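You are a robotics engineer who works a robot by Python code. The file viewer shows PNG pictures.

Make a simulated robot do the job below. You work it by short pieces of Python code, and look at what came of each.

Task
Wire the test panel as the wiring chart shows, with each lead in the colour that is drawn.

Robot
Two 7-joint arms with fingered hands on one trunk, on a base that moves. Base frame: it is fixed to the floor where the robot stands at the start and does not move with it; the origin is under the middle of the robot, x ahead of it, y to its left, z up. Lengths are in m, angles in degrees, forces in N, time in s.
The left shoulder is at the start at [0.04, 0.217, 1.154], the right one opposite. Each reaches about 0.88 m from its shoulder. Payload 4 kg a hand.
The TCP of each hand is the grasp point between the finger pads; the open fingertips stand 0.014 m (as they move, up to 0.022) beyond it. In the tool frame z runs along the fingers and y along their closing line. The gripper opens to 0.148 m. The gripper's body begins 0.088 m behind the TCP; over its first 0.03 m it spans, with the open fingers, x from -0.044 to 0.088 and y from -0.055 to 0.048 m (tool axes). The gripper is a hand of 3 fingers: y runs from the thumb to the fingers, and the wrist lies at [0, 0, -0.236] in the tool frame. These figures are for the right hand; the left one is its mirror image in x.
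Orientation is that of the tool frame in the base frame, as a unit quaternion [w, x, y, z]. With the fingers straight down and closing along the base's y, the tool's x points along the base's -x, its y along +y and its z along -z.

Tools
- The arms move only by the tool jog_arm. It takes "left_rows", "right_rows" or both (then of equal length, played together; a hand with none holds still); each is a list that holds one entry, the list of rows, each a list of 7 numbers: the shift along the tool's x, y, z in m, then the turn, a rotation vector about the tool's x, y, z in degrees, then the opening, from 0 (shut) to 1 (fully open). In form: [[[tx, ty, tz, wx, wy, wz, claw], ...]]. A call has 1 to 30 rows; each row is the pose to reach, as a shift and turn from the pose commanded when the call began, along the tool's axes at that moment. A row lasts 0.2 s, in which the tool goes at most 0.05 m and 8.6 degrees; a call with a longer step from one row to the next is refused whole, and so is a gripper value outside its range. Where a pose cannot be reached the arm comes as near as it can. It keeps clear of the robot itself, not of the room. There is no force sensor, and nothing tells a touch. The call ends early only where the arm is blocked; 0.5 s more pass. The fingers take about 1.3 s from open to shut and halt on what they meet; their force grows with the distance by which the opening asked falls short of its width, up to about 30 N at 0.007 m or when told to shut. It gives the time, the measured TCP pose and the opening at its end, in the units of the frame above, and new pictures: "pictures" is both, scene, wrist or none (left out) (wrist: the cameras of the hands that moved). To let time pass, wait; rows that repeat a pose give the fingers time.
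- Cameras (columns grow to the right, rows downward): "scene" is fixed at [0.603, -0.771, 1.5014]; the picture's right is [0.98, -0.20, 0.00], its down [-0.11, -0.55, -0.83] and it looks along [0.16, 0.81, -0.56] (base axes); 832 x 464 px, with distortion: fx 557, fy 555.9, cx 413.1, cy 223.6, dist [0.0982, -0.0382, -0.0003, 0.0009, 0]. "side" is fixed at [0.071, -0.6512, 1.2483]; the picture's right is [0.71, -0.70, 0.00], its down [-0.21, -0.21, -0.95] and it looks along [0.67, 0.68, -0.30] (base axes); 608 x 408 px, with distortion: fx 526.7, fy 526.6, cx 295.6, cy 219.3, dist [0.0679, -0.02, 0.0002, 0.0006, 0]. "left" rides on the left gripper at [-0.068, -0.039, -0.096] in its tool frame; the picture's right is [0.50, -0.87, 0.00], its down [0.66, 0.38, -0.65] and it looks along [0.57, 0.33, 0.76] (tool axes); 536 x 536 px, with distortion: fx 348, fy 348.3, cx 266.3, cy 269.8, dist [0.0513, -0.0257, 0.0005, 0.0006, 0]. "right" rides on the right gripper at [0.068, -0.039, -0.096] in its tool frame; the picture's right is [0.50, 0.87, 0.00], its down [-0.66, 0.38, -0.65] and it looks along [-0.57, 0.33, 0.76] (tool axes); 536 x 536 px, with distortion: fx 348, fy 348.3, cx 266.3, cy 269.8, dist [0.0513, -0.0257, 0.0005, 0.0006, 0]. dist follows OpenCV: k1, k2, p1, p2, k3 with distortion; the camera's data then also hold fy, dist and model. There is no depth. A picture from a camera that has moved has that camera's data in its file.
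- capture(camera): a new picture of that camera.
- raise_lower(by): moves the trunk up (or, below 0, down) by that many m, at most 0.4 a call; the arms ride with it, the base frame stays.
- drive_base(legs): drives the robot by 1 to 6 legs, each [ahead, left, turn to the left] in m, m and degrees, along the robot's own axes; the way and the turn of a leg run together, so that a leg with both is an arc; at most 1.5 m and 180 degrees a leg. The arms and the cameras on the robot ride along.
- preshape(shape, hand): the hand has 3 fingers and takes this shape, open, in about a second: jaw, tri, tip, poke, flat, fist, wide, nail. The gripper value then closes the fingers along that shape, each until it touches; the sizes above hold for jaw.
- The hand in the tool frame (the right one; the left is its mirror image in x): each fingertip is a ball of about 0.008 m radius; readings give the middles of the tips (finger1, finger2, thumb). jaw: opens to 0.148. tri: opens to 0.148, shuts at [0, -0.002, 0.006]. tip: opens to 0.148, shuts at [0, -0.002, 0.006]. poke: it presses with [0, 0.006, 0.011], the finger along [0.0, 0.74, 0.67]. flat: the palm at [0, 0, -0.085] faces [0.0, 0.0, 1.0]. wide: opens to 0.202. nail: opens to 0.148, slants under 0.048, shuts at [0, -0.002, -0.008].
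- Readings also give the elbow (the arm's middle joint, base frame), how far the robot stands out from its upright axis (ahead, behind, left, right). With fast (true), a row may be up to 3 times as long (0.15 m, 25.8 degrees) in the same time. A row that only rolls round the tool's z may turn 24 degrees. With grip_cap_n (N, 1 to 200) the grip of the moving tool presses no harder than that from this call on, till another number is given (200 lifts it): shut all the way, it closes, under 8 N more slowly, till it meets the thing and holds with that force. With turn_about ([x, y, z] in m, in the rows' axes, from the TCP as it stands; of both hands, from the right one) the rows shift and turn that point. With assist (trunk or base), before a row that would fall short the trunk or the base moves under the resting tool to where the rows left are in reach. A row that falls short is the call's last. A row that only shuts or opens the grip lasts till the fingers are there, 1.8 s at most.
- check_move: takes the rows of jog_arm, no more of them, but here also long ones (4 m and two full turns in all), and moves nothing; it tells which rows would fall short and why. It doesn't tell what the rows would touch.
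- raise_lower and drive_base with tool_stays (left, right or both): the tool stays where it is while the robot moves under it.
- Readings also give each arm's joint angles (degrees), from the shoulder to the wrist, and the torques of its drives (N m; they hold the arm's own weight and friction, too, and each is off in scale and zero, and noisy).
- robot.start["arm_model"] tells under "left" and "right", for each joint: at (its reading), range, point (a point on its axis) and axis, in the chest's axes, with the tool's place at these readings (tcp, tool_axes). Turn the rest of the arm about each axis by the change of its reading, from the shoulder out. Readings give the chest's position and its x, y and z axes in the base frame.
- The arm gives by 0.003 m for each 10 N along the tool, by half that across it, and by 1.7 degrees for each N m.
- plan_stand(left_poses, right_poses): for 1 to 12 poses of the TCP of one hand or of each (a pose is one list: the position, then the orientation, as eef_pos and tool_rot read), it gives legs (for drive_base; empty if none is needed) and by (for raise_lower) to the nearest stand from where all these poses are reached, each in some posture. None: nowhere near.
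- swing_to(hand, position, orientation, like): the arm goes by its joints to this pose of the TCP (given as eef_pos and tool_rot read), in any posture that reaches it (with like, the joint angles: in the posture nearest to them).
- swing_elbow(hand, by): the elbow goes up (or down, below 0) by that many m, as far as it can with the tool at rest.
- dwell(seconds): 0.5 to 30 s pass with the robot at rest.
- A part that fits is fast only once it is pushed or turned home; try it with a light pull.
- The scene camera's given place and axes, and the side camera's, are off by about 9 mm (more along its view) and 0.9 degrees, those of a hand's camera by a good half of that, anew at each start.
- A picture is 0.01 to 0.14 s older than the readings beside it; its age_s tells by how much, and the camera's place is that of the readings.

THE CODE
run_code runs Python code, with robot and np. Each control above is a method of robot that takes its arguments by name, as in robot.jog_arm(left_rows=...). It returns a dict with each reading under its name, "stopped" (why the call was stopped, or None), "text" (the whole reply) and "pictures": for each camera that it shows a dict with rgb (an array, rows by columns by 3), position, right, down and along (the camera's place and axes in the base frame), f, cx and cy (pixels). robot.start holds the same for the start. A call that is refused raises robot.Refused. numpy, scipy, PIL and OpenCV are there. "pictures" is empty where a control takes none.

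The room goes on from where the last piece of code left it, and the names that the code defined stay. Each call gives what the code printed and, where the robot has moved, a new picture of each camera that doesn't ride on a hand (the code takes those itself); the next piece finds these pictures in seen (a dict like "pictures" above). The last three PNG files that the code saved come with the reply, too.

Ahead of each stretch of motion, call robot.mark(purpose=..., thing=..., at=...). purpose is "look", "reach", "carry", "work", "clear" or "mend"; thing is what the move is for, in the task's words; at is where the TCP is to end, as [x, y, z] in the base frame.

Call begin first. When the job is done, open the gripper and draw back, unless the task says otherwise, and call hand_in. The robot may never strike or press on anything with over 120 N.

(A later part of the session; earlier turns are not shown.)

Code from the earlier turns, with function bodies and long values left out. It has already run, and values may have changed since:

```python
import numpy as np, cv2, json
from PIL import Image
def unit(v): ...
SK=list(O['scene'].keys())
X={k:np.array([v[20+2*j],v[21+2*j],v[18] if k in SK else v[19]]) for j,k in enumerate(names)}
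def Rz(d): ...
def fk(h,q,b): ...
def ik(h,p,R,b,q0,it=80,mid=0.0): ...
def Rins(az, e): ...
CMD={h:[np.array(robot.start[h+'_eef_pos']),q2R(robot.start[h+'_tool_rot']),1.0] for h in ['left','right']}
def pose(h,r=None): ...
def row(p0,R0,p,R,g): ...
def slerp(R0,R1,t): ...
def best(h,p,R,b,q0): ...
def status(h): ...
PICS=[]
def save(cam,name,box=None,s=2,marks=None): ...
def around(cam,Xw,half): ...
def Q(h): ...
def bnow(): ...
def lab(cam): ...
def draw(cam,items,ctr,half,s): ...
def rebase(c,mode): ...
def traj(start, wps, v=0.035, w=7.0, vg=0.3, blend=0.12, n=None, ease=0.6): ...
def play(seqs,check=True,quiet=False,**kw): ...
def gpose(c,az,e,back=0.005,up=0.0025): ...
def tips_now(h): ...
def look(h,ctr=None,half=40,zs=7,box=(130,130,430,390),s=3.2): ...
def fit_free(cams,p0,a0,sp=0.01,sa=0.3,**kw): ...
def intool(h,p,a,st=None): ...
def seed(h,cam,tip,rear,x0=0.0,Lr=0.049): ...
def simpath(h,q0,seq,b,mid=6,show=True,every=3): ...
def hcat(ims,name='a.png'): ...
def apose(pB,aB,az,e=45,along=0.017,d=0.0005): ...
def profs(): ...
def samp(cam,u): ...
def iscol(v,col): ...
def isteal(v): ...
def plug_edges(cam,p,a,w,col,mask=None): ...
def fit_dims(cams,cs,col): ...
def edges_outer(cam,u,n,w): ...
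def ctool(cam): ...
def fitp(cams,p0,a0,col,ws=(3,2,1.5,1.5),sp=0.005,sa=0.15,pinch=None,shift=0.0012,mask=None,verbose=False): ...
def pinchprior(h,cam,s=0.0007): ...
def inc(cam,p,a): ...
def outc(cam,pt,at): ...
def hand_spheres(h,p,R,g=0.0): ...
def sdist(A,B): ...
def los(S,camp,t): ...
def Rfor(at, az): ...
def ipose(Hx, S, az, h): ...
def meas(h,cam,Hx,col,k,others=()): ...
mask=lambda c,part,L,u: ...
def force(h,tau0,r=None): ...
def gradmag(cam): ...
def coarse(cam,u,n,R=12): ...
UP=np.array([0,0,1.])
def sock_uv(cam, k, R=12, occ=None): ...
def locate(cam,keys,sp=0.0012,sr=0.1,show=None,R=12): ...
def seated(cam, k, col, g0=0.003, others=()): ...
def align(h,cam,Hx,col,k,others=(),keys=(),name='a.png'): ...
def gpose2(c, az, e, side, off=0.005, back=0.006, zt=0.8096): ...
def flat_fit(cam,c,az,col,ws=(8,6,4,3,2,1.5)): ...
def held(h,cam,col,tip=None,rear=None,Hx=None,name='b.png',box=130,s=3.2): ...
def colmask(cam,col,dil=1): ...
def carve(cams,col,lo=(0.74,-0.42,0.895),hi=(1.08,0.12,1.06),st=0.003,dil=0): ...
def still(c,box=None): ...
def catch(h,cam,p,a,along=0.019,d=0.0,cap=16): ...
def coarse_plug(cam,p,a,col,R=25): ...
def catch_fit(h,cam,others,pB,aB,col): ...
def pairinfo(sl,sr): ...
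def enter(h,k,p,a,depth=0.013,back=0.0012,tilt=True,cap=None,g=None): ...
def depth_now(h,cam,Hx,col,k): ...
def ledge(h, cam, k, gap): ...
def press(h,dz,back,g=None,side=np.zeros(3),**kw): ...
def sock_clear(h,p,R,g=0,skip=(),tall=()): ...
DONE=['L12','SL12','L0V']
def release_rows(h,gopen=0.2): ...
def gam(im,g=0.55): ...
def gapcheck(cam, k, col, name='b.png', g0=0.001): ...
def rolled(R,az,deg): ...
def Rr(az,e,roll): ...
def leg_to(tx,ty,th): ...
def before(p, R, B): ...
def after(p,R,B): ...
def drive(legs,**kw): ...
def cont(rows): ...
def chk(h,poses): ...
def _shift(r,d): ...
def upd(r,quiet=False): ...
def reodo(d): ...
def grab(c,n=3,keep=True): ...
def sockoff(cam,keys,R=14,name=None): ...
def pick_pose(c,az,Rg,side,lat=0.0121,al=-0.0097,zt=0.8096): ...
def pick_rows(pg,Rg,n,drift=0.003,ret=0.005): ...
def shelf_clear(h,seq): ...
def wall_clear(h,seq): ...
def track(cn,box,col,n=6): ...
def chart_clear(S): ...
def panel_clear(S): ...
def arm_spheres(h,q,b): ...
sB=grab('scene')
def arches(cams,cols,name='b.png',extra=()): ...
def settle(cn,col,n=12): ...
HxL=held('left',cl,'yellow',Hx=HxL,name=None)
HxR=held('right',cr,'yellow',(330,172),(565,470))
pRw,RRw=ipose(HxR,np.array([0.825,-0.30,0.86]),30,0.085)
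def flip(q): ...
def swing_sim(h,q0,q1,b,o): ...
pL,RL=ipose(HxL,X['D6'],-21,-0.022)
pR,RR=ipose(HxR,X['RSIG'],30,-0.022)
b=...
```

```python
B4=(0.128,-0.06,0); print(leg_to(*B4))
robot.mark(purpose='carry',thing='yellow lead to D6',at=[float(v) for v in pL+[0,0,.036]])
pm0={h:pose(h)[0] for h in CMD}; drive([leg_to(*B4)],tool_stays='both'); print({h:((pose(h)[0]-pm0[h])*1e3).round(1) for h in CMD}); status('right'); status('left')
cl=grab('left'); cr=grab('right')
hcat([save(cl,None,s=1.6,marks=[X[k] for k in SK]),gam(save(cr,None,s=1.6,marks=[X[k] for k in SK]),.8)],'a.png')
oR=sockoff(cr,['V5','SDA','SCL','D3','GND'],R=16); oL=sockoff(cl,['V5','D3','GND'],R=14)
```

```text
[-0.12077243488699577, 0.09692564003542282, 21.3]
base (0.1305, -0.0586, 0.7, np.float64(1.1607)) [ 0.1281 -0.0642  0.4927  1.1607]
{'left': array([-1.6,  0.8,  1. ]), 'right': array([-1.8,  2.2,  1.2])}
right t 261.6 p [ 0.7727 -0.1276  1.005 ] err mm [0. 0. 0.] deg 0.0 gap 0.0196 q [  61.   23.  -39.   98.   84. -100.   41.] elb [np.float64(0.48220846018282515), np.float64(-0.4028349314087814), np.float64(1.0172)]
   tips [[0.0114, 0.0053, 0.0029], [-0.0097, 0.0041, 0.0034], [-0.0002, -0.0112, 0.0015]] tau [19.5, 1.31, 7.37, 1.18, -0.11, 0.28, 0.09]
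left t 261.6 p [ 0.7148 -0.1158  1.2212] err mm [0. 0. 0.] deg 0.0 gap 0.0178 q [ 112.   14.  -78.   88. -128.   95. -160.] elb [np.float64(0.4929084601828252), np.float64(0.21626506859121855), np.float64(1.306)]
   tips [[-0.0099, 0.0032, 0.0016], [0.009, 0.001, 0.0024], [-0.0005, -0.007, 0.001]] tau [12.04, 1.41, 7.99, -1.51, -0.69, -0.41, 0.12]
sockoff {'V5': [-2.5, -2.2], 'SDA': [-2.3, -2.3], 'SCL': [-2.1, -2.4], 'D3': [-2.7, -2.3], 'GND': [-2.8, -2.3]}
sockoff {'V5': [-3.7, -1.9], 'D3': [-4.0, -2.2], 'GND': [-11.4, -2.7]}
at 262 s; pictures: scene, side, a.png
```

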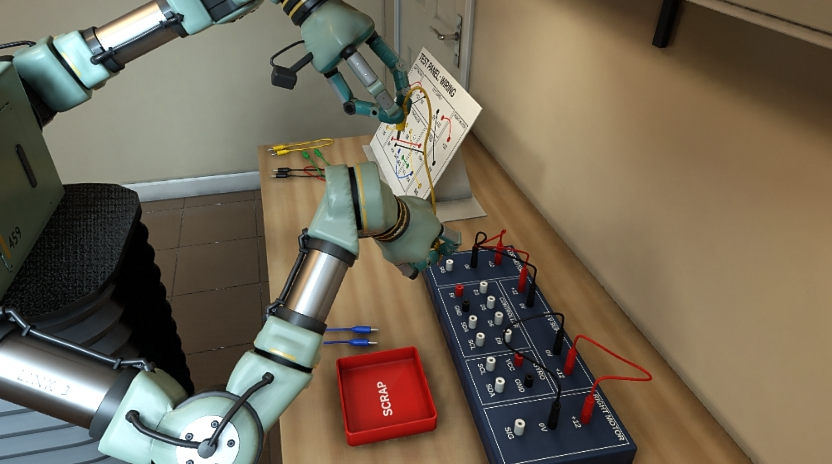

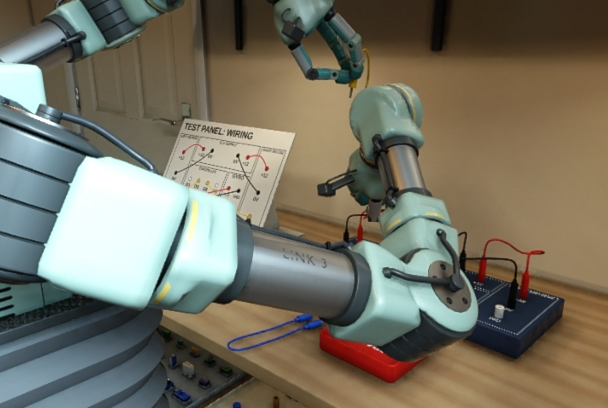

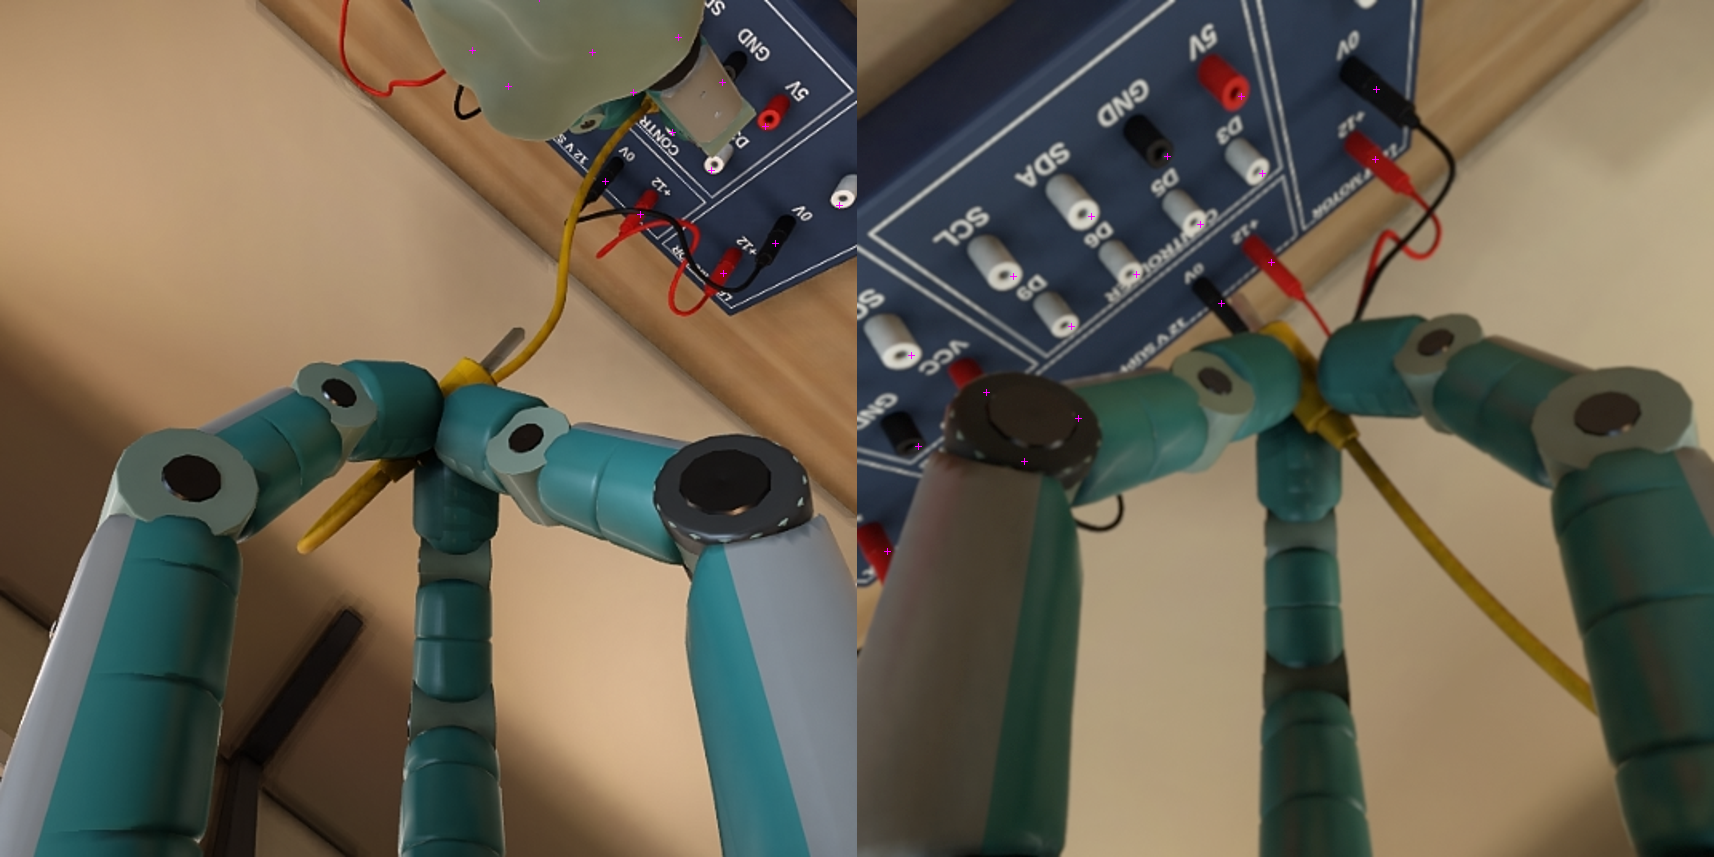

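```python
reodo([0.003,0.0022])
def findpic(name,t): return [c for c in PICS if c.name==name and abs(c.st['t']-t)<.15]
L1=findpic('left',238.6)[-1]; R1c=findpic('right',238.6)[-1]; L2=findpic('left',251.3)[-1]; L3=findpic('left',211.0)[-1]
src='''
def thinmask(cam,col):
    Lb=lab(cam)
    if col=='black':
        L=Lb[...,0]; bh=cv2.morphologyEx(L,cv2.MORPH_BLACKHAT,np.ones((11,11),np.uint8)); return (L<30)&(bh>0.45*(L+bh))&(np.hypot(Lb[...,1],Lb[...,2])<12)
    return iscol(Lb,col)
def carve(cams,col,lo,hi,st=0.003,dil=1,need=None):
    G=np.stack(np.meshgrid(*[np.arange(a,b,st) for a,b in zip(lo,hi)],indexing='ij'),-1).reshape(-1,3); v=np.zeros(len(G),int); bad=np.zeros(len(G),int)
    for c in cams:
        m=cv2.dilate(thinmask(c,col).astype(np.uint8),np.ones((2*dil+1,2*dil+1),np.uint8))>0; unk=isteal(lab(c)); H,W=m.shape
        Z=(G-c.p)@c.R; fr=(Z[:,2]>0.03)&(np.hypot(Z[:,0],Z[:,1])<1.2*Z[:,2]); uv=np.zeros((len(G),2),int)-1; uv[fr]=np.round(c.proj(G[fr])).astype(int)
        ok=(uv[:,0]>=0)&(uv[:,0]<W)&(uv[:,1]>=0)&(uv[:,1]<H); hit=np.zeros(len(G),bool); hit[ok]=m[uv[ok,1],uv[ok,0]]; u=~ok; u[ok]=unk[uv[ok,1],uv[ok,0]]
        v+=hit; bad+=~hit&~u
    return G[(v>=(need or min(3,len(cams))))&(bad<=(1 if len(cams)>4 else 0))]
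'''
exec(src); open('lib35.py','w').write(src)
p_,R_=ipose(HxL,X['D6'],-21,-0.019)
A=arches([sB,L1,R1c,L2,findpic('right',254.7)[-1]],['red','black'],extra=[hand_spheres('left',p_,R_)])
```

```text
ODO [0.6 1.2 0. ]
at 262 s; pictures: b.png
```

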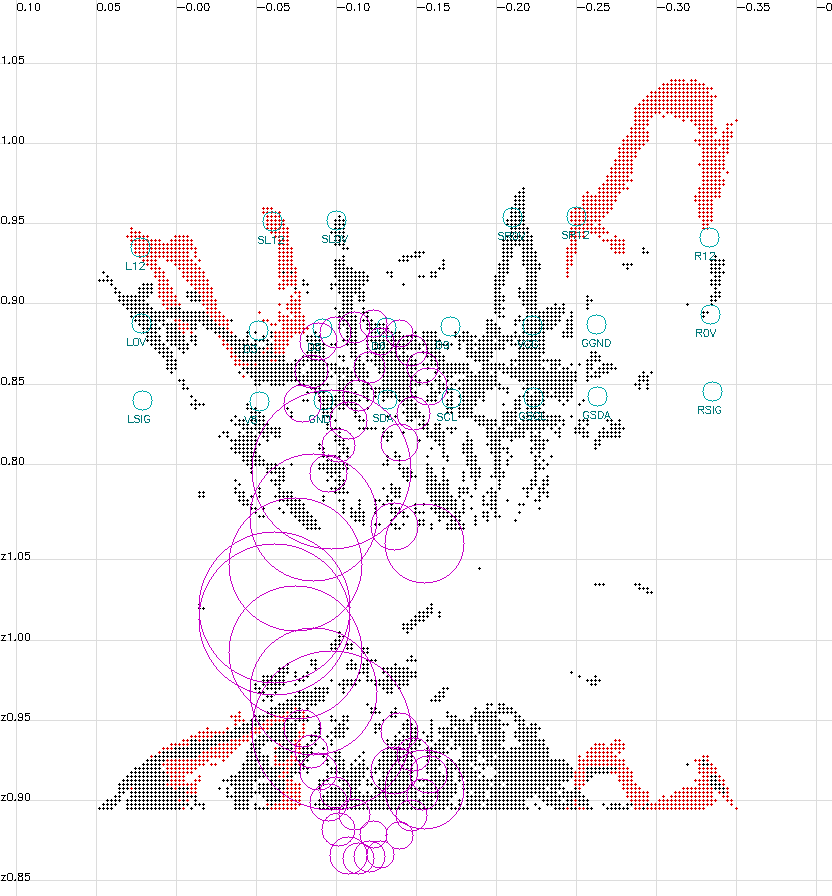

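```python
cr=grab('right'); HxR=held('right',cr,'yellow',Hx=HxR,name=None); gR=CMD['right'][2]
pr,Rr_=ipose(HxR,X['RSIG'],30,0.014); pl,Rl=ipose(HxL,np.array([0.815,-0.145,0.86]),-21,0.05)
sr=traj(tuple(CMD['right']),[(np.array([0.80,-0.27,0.985]),slerp(CMD['right'][1],Rr_,.6),gR),(pr+[-0.006,0.003,0.02],Rr_,gR),(pr,Rr_,gR)],n=14)
sl=traj(tuple(CMD['left']),[(np.array([0.765,-0.125,1.09]),slerp(CMD['left'][1],Rl,.6),0),(pl,Rl,0)],n=14)
pairinfo(sl,sr); pD,RD=ipose(HxL,X['D6'],-21,-0.022); print(simpath('left',Q('left'),sl+traj(sl[-1],[(pD,RD,0)]),bnow(),every=4))
t=robot.check_move(left_rows=[cont([row(*CMD['left'][:2],*x) for x in sl+[(pD+[0,0,.04],RD,0),(pD,RD,0)]])],right_rows=[cont([row(*CMD['right'][:2],*x) for x in sr+[(pr-[0,0,.04],Rr_,0)]*2])]); print(t['text'])
```

```text
world [ 0.7776 -0.1209  0.985 ] [-0.117  0.041 -0.992] | in hand [ 2.5 -9.7 17.8] [ 0.104 -0.747  0.657] theta 49 pinch above shoulder 20.5 axis beyond tips 1.5
hand gap 0.075 span [0.22, 0.19, 0.17, 0.16, 0.18, 0.19, 0.2]
0 [ 111.   14.  -79.   88. -128.   92. -159.] e 0.0 tcp [ 0.72 -0.11  1.21] wr [ 0.58 -0.04  1.38] el [0.5  0.22 1.3 ]
4 [ 106.   14.  -88.   93. -136.   81. -145.] e 0.0 tcp [ 0.75 -0.12  1.13] wr [ 0.6  -0.05  1.3 ] el [0.52 0.22 1.26]
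8 [  97.   12.  -97.   91. -149.   71. -131.] e 0.0 tcp [ 0.78 -0.13  1.03] wr [ 0.62 -0.06  1.19] el [0.53 0.2  1.21]
12 [  90.    8. -103.   85. -158.   64. -121.] e 0.0 tcp [ 0.81 -0.14  0.96] wr [ 0.63 -0.07  1.1 ] el [0.53 0.18 1.16]
16 [  83.    4. -105.   64. -153.   47. -124.] e 0.0001 tcp [ 0.86 -0.13  0.89] wr [ 0.69 -0.06  1.03] el [0.53 0.15 1.11]
17 [  82.    2. -106.   57. -150.   42. -125.] e 0.0 tcp [ 0.88 -0.13  0.87] wr [ 0.7  -0.06  1.02] el [0.53 0.14 1.1 ]
(np.float64(5.213547787838678), array([  81.5086,    1.7989, -105.6162,   57.336 , -149.7501,   42.0897, -125.4723]))
every row is in reach
left fingertips at the last pose, as now bent (base frame): [[0.876, -0.139, 0.874], [0.883, -0.12, 0.873], [0.874, -0.127, 0.867]]
right fingertips at the last pose, as now bent (base frame): [[0.837, -0.327, 0.87], [0.849, -0.345, 0.871], [0.835, -0.344, 0.859]]
at 262 s; pictures: scene, side
```

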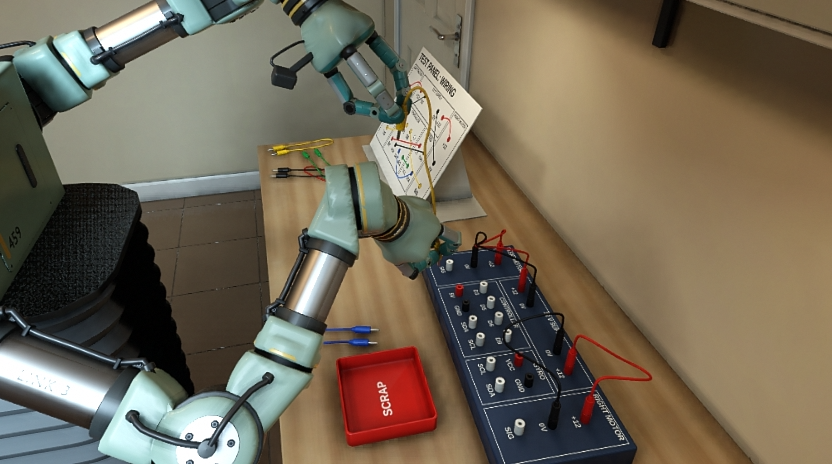

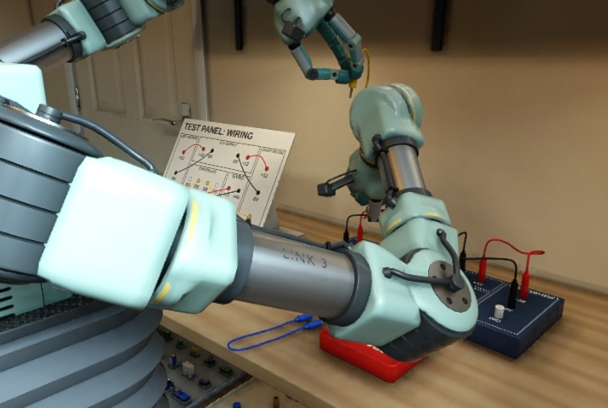

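```python
s_=grab('scene',6); cr=grab('right',6); locate(cr,['SDA','SCL','V5','D3'])
H0=(np.array([0.0004,-0.0088,0.0207]),unit([0.02,-0.64,0.77]))
p,a,of=fitp([cr,s_],*outc(cr,*H0),'yellow',pinch=pinchprior('right',cr),ws=(4,3,2,1.5),verbose=True); Hn=inc(cr,p,a); print(Hn,np.degrees(np.arccos(Hn[1][2])))
hcat([gam(save(cr,None,box=around(cr,p-a*.01,65),s=5),.6),gam(draw(cr,[('plug',p,a)],p-a*.01,65,5),.6),draw(s_,[('plug',p+of[1],a)],p,22,12)],'a.png')
```

```text
locate [-0.2 -0.4 -0.3] [-0.   -0.01  0.03] res [-0.1 -0.2 -0.1 -0.2  0.1  0.3  0.3  0.4]
  n [81, 17] sd mm [0.73 0.13 0.36] deg [0.8 0.2] nuis [-0.    0.   -0.02 -0.42 -0.21  0.1 ]
(array([ 0.0011, -0.0088,  0.02  ]), array([ 0.042 , -0.6814,  0.7307])) 43.05290276057164
at 262 s; pictures: a.png
```

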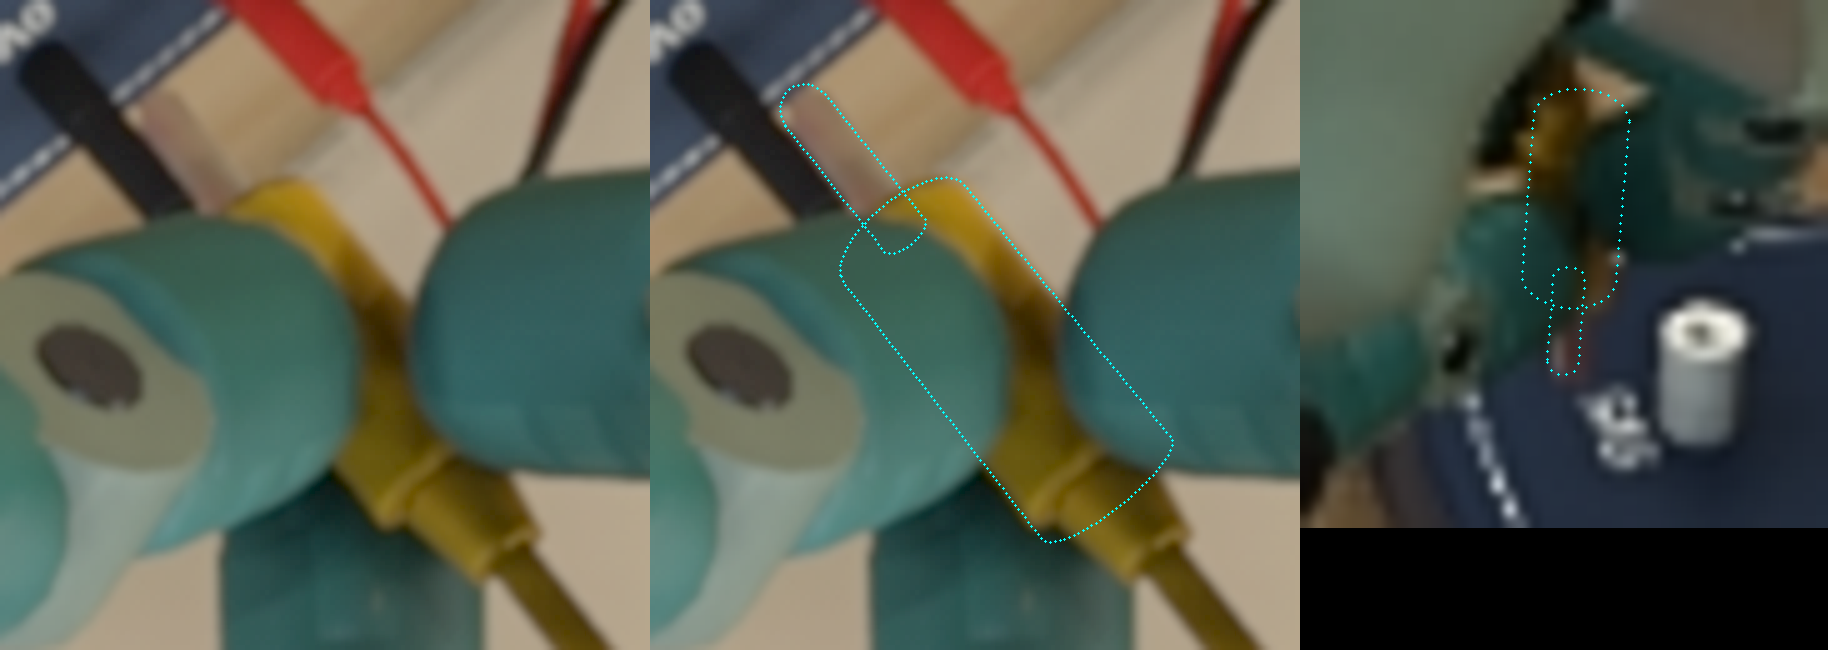

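```python
HxR=(np.array([0.0008,-0.0086,0.0208]),unit([0.02,-0.635,0.77]))
pr,Rr_=ipose(HxR,X['RSIG'],30,0.015)
sr=traj(tuple(CMD['right']),[(np.array([0.80,-0.27,0.985]),slerp(CMD['right'][1],Rr_,.6),gR),(pr+[-0.006,0.003,0.02],Rr_,gR),(pr,Rr_,gR)],n=14)
robot.mark(purpose='carry',thing='yellow lead to right motor SIG',at=[float(v) for v in pr])
play({'left':sl,'right':sr})
cr,s_,d_=look('right'); cl=grab('left'); save(cl,'c.png',s=1.5)
p,a,Hn=align('right',cr,HxR,'yellow','RSIG',name='b.png')
```

```text
left t 265.9 p [ 0.8082 -0.1406  0.9473] err mm [0.1 1.5 1.2] deg 0.15 gap 0.0177 q [  85.    9.  -96.   85. -164.   68. -127.] elb [np.float64(0.5320084601828251), np.float64(0.18756506859121858), np.float64(1.128)]
   tips [[-0.0099, 0.0032, 0.0016], [0.009, 0.001, 0.0024], [-0.0005, -0.007, 0.001]] tau [13.44, -0.27, 8.73, -0.01, -0.81, -0.35, 0.1]
right t 265.9 p [ 0.8414 -0.3381  0.913 ] err mm [1.3 0.7 0.5] deg 0.17 gap 0.0199 q [ 55.  33. -30.  73.  83. -89.  10.] elb [np.float64(0.4487084601828252), np.float64(-0.45903493140878143), np.float64(1.005)]
   tips [[0.0114, 0.0053, 0.0029], [-0.0097, 0.0041, 0.0034], [-0.0003, -0.012, 0.0021]] tau [18.96, 3.82, 6.64, 2.65, 0.06, 0.33, 0.16]
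locate [ 0.3 -0.7 -0.1] [0.01 0.   0.  ] res [ 0.  -0.1]
own  tip [-0.4  0.2 13.6] axis [-0.018 -0.02  -1.   ]
in hand [ 0.8 -8.6 20.8] [ 0.017 -0.657  0.754] theta 41 moved [-0.  0. -0.] turned 1.5
at 266 s; pictures: scene, side, a.png, c.png, b.png
```

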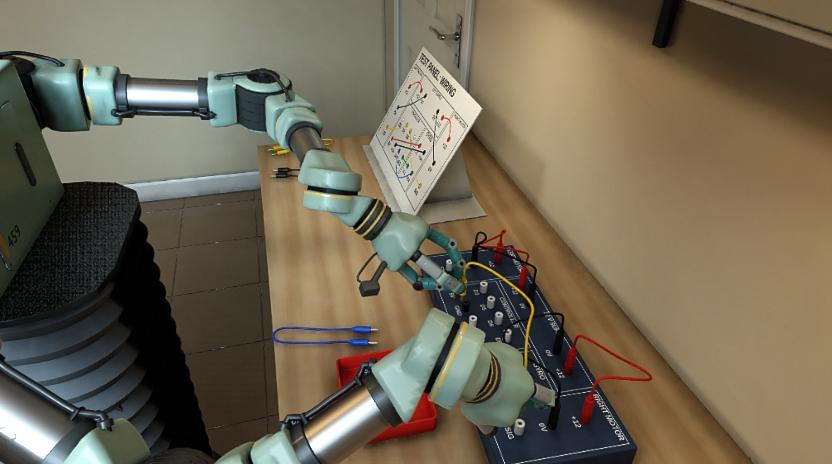

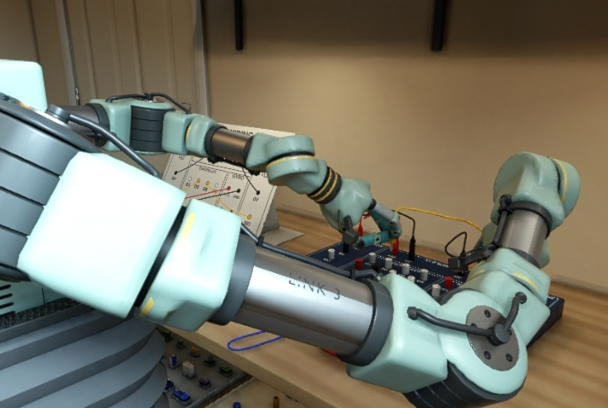

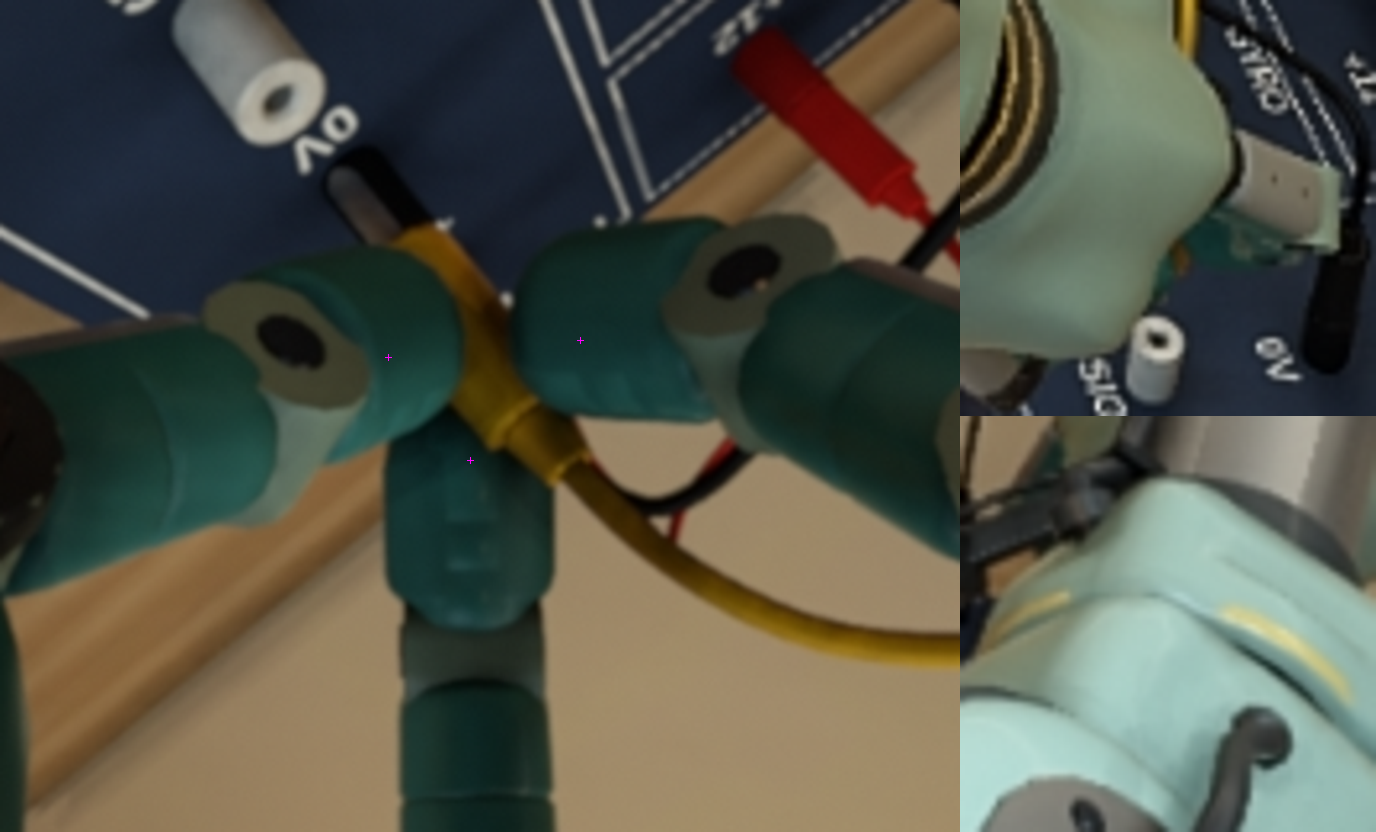

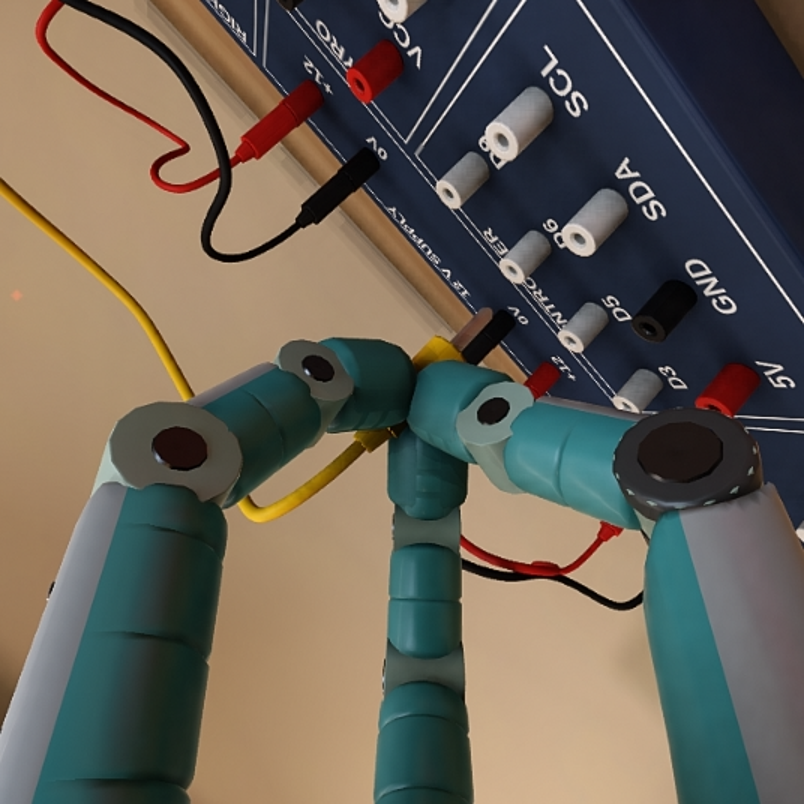

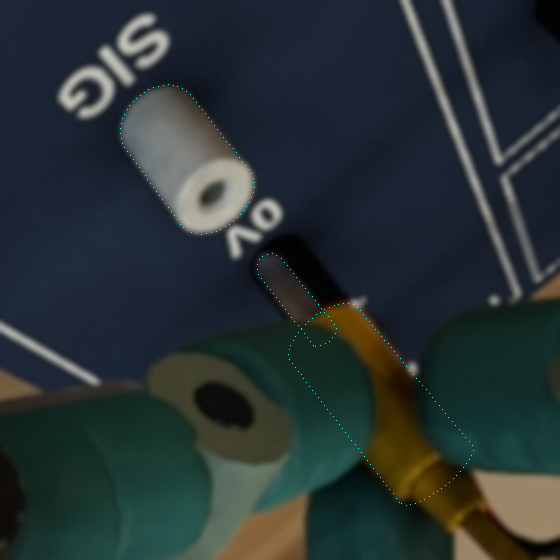

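```python
s_=grab('scene',8); locate(s_,['RSIG'],sp=0.0008,sr=0.02,R=3)
it=[('plug',p,a),('sock',X['RSIG'],UP)]
hcat([gam(save(s_,None,box=around(s_,X['RSIG']+[0,0,.015],20),s=16),.55),gam(draw(s_,it,X['RSIG']+[0,0,.015],20,16),.55)],'a.png')
```

```text
locate [-0.  -0.3  0.1] [ 0. -0. -0.] res [-0.  -0.1]
at 266 s; pictures: a.png
```

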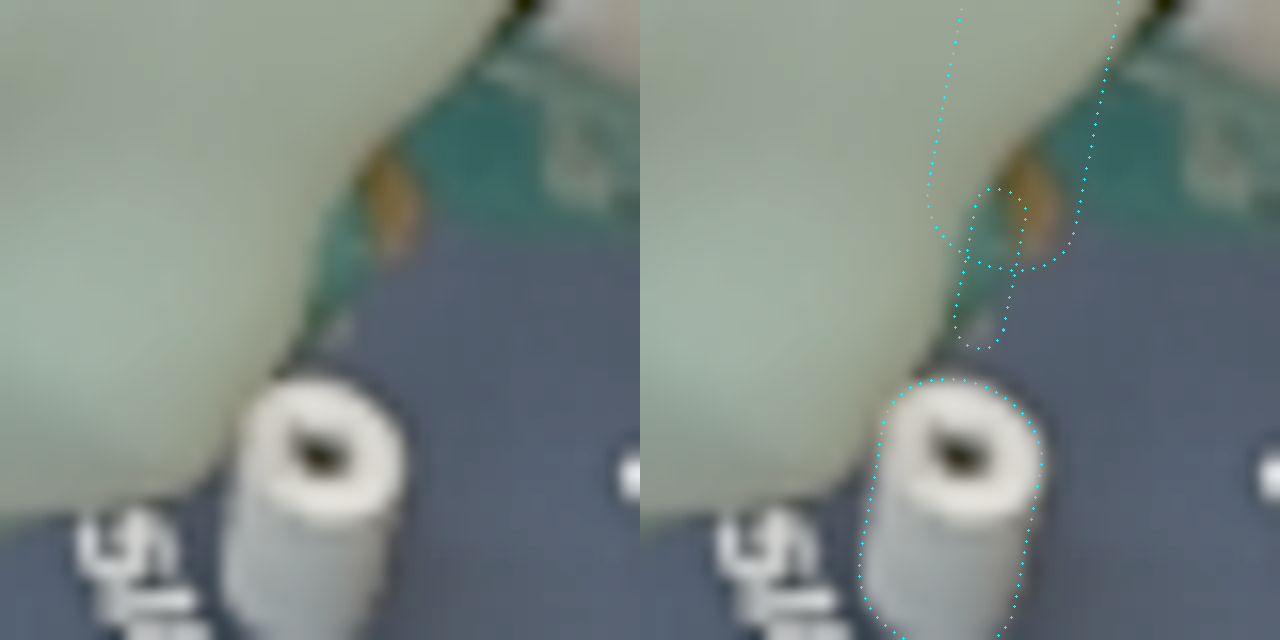

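```python
HxR=Hn
robot.mark(purpose='work',thing='yellow plug into right motor SIG',at=[float(v) for v in CMD['right'][0]-[0,0,.03]])
enter('right','RSIG',p,a,depth=0.014,tilt=False,other=np.array([0.012,-0.002,-0.018]))
cr,s_,d_=look('right'); p,a,Hn=depth_now('right',cr,HxR,'yellow','RSIG'); Image.fromarray(gam(draw(cr,[('plug',p,a)],X['RSIG']+[0,0,.012],85,5),.55)).save('b.png')
```

```text
right t 268.2 p [ 0.8415 -0.3381  0.8892] err mm [1.5 1.2 4.3] deg 0.52 gap 0.0204 q [ 53.  33. -29.  72.  81. -85.   8.] elb [np.float64(0.44030846018282516), np.float64(-0.45443493140878144), np.float64(0.9963)]
   tips [[0.0115, 0.0044, 0.0031], [-0.0112, 0.0038, 0.0026], [-0.0002, -0.0089, 0.0007]] tau [14.72, 3.46, 4.19, 0.44, -0.08, -0.55, 0.11]
left t 268.2 p [ 0.82   -0.143   0.9271] err mm [-0.1  1.1 -1. ] deg 0.15 gap 0.0177 q [  83.    8.  -96.   80. -164.   64. -127.] elb [np.float64(0.5245084601828252), np.float64(0.18056506859121857), np.float64(1.1141)]
   tips [[-0.0099, 0.0032, 0.0016], [0.009, 0.001, 0.0024], [-0.0005, -0.007, 0.001]] tau [13.41, -1.15, 8.66, 0.57, -0.83, -0.3, 0.16]
force [ 0.1 -0.3  6.9]
locate [-0.4 -0.3 -0.1] [ 0.01 -0.01 -0.  ] res [-0. -0.]
shoulder-sock [1.5 0.4 6.3] axis [ 0.027 -0.006 -1.   ] slid [-0.7  1.   0.3]
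at 268 s; pictures: scene, side, a.png, b.png
```

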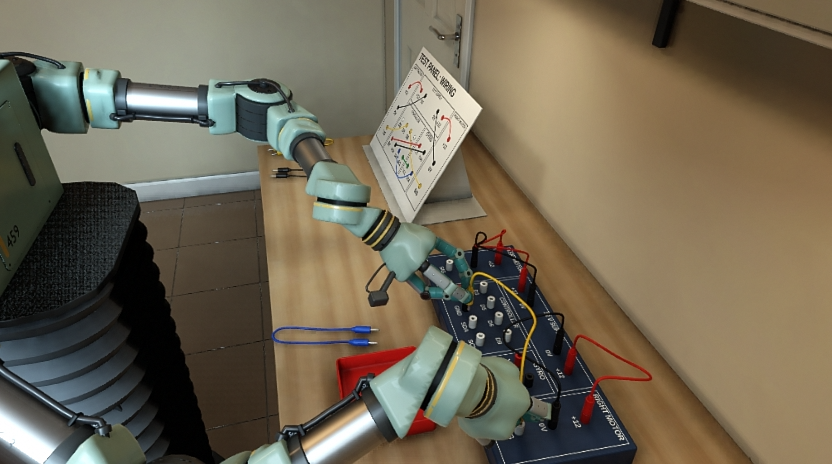

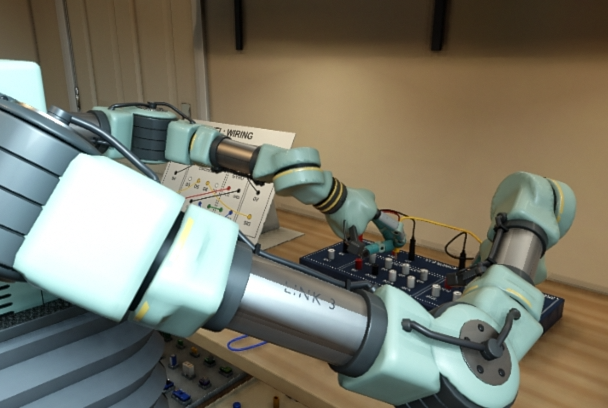

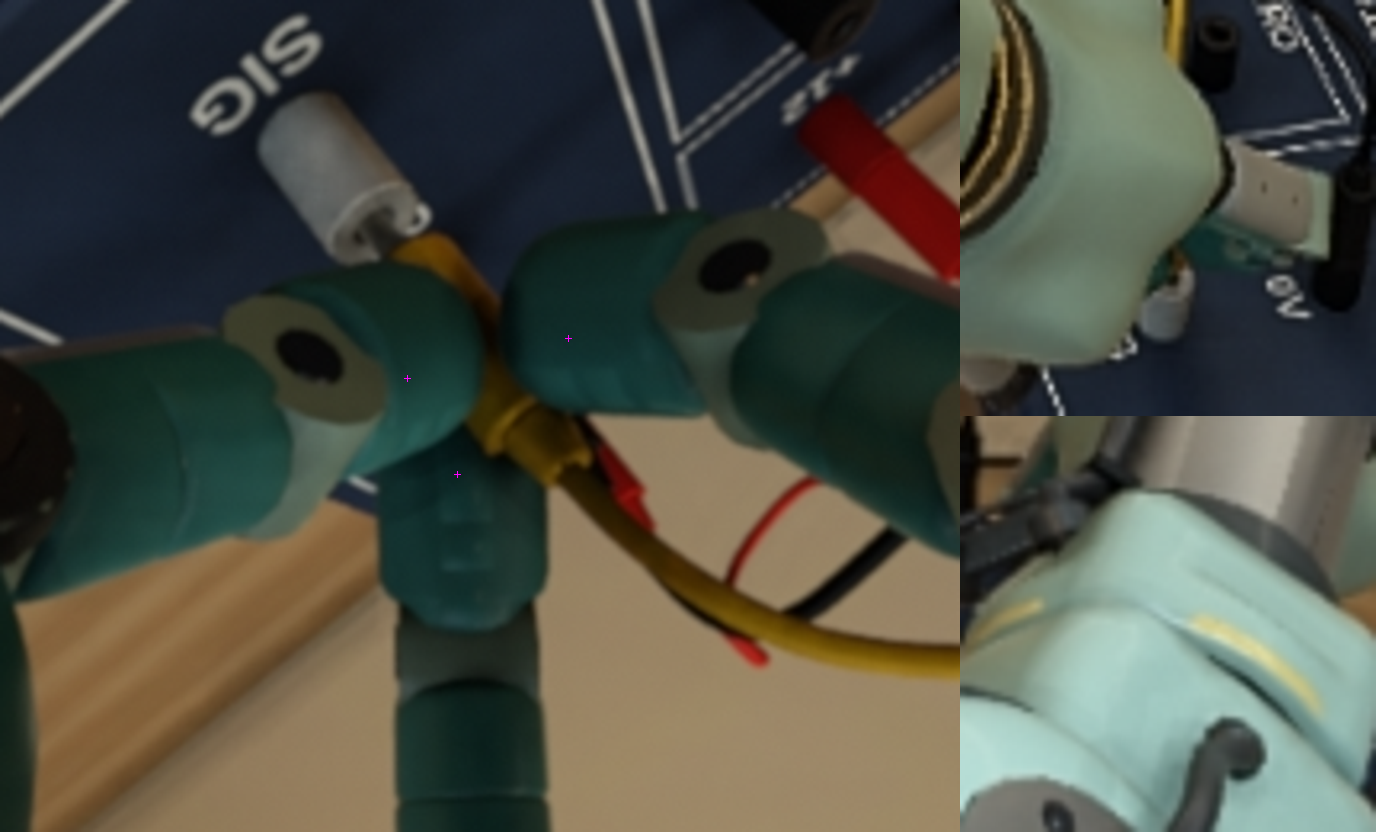

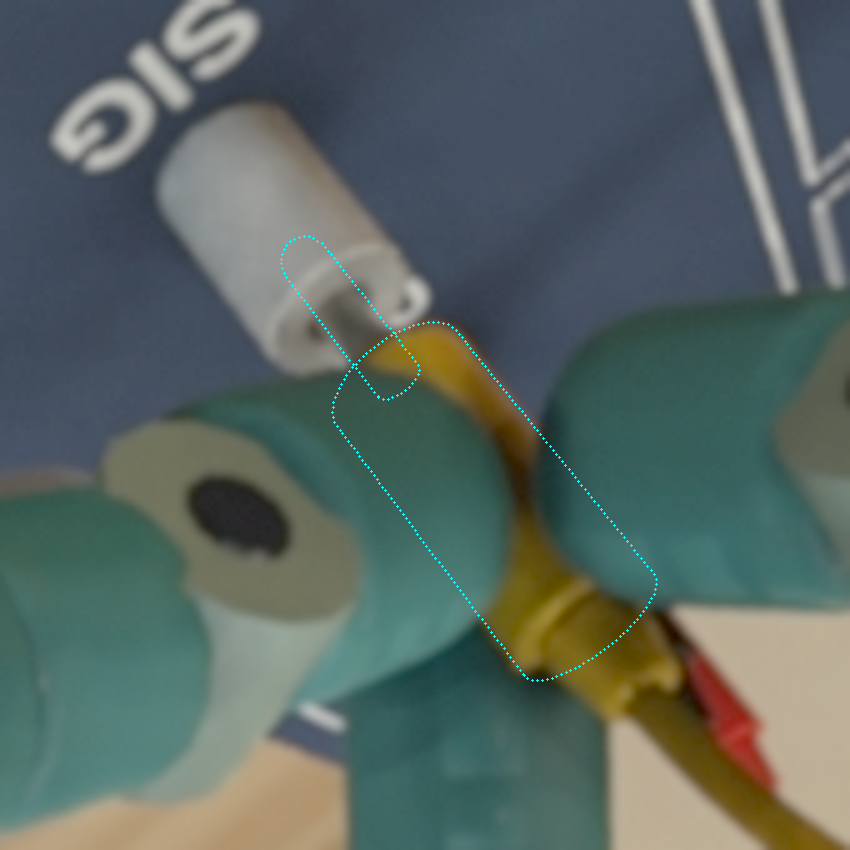

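```python
press('right',0.017,0.003,g=0.01,grip_cap_n=200)
cr,s_,d_=look('right'); Image.fromarray(gam(save(cr,None,box=around(cr,X['RSIG']+[0,0,.008],75),s=5.5),.55)).save('b.png')
```

```text
right t 269.5 p [ 0.8373 -0.3388  0.8839] err mm [-0.1  2.  16. ] deg 1.34 gap 0.0202 q [ 52.  33. -29.  72.  80. -83.   6.] elb [np.float64(0.4376084601828252), np.float64(-0.45903493140878143), np.float64(0.9878)]
   tips [[0.0101, 0.0059, 0.0025], [-0.0102, 0.0048, 0.0017], [-0.0004, -0.0055, -0.0011]] tau [3.1, 2.08, -0.09, -3.46, -0.35, -2.88, 0.08]
force [ 3.4 -1.  21.8]
at 270 s; pictures: scene, side, a.png, b.png
```

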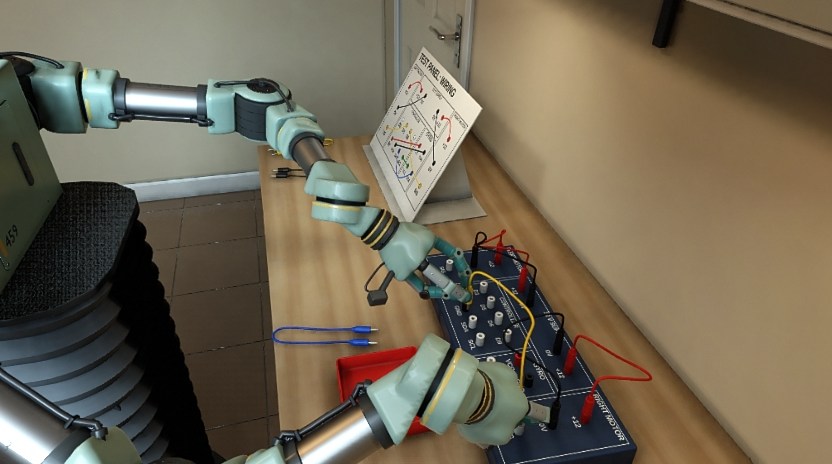

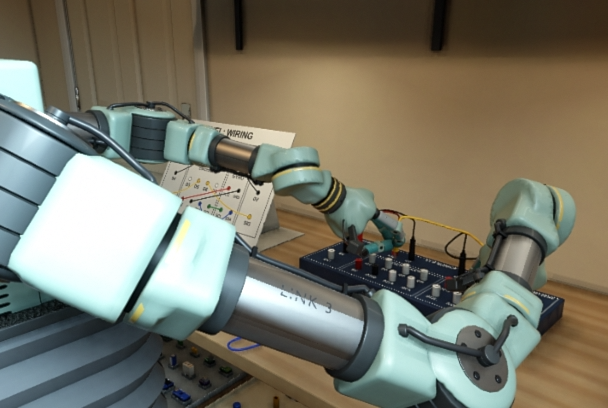

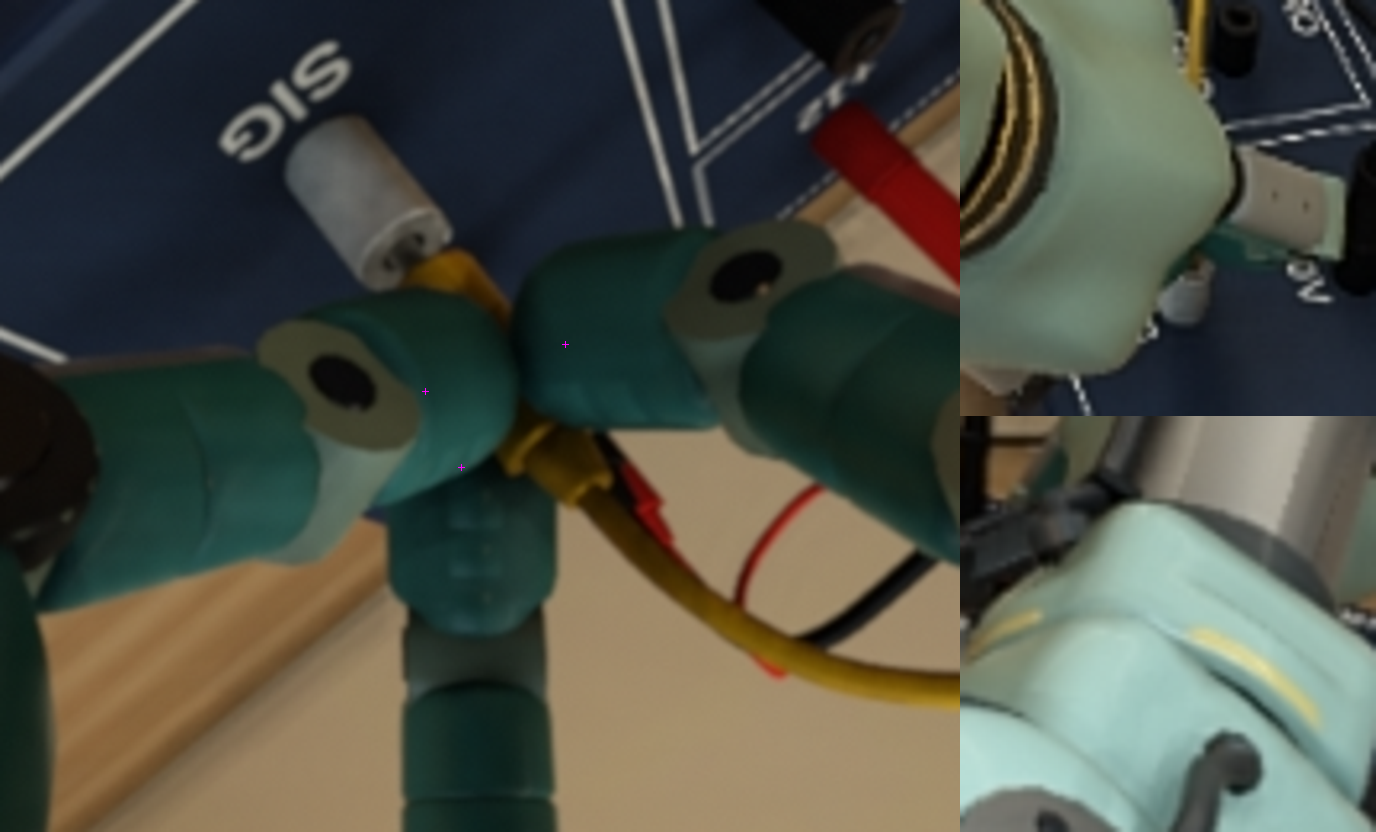

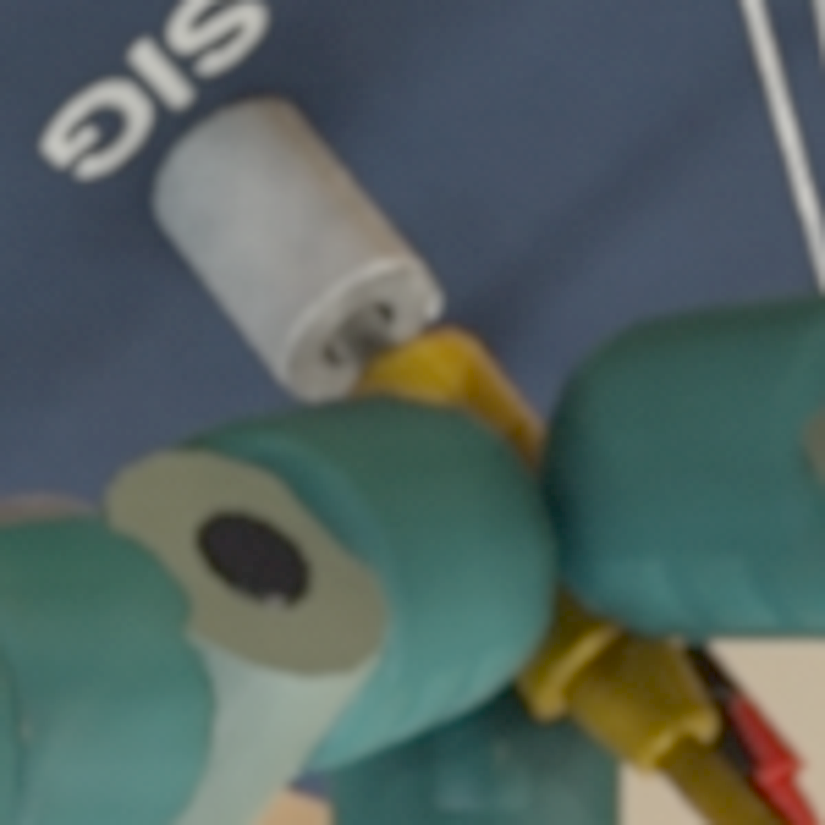

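```python
S=X['RSIG']; locate(cr,['RSIG']); p,a=seated(cr,'RSIG','yellow',g0=0.005)
t,R=ctool(cr); f=t+np.array(cr.st['right_fingertips'])@R.T; print(((f-S)*1e3).round(1))
hcat([gam(draw(cr,[('plug',p,a),('sock',S,UP)],S+[0,0,.012],85,4.5),.55),gam(draw(cr,[('plug',S+[0,0,.0055],-UP)],S+[0,0,.012],85,4.5),.55)],'b.png')
```

```text
locate [-0.4  0.1  0. ] [-0.   -0.01 -0.  ] res [-0.  0.]
RSIG gap mm 6.5 lean deg x,y [-5.2 -0.2]
[[ -7.6   7.4  24.9]
 [  1.8 -10.6  25.2]
 [-11.5  -7.3  20.4]]
at 270 s; pictures: b.png
```

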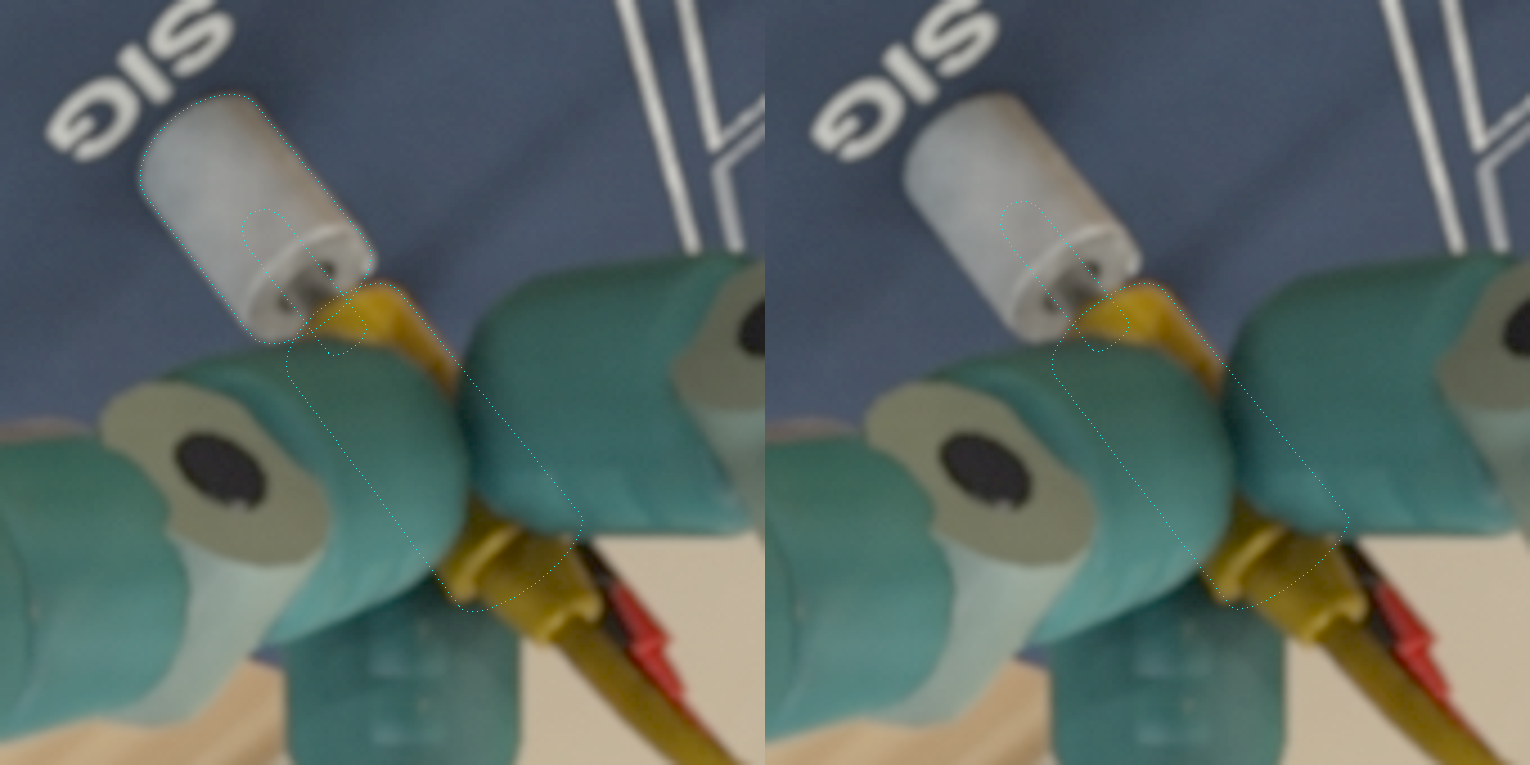

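```python
press('right',0.0005,0,side=np.array([0.002,-0.0003,0]))
cr,s_,d_=look('right'); Image.fromarray(gam(save(cr,None,box=around(cr,X['RSIG']+[0,0,.008],75),s=5.5),.55)).save('b.png')
```

```text
right t 270.2 p [ 0.8385 -0.34    0.8742] err mm [-0.9  1.1  6.8] deg 0.84 gap 0.0199 q [ 51.  33. -29.  71.  80. -83.   5.] elb [np.float64(0.43570846018282516), np.float64(-0.4571349314087814), np.float64(0.9878)]
   tips [[0.0097, 0.0045, 0.0031], [-0.011, 0.0022, 0.0014], [0.0001, -0.002, -0.0037]] tau [11.56, 4.32, 3.19, -1.06, -0.3, -1.25, 0.04]
force [ 1.5  0.6 10.6]
at 270 s; pictures: scene, side, a.png, b.png
```

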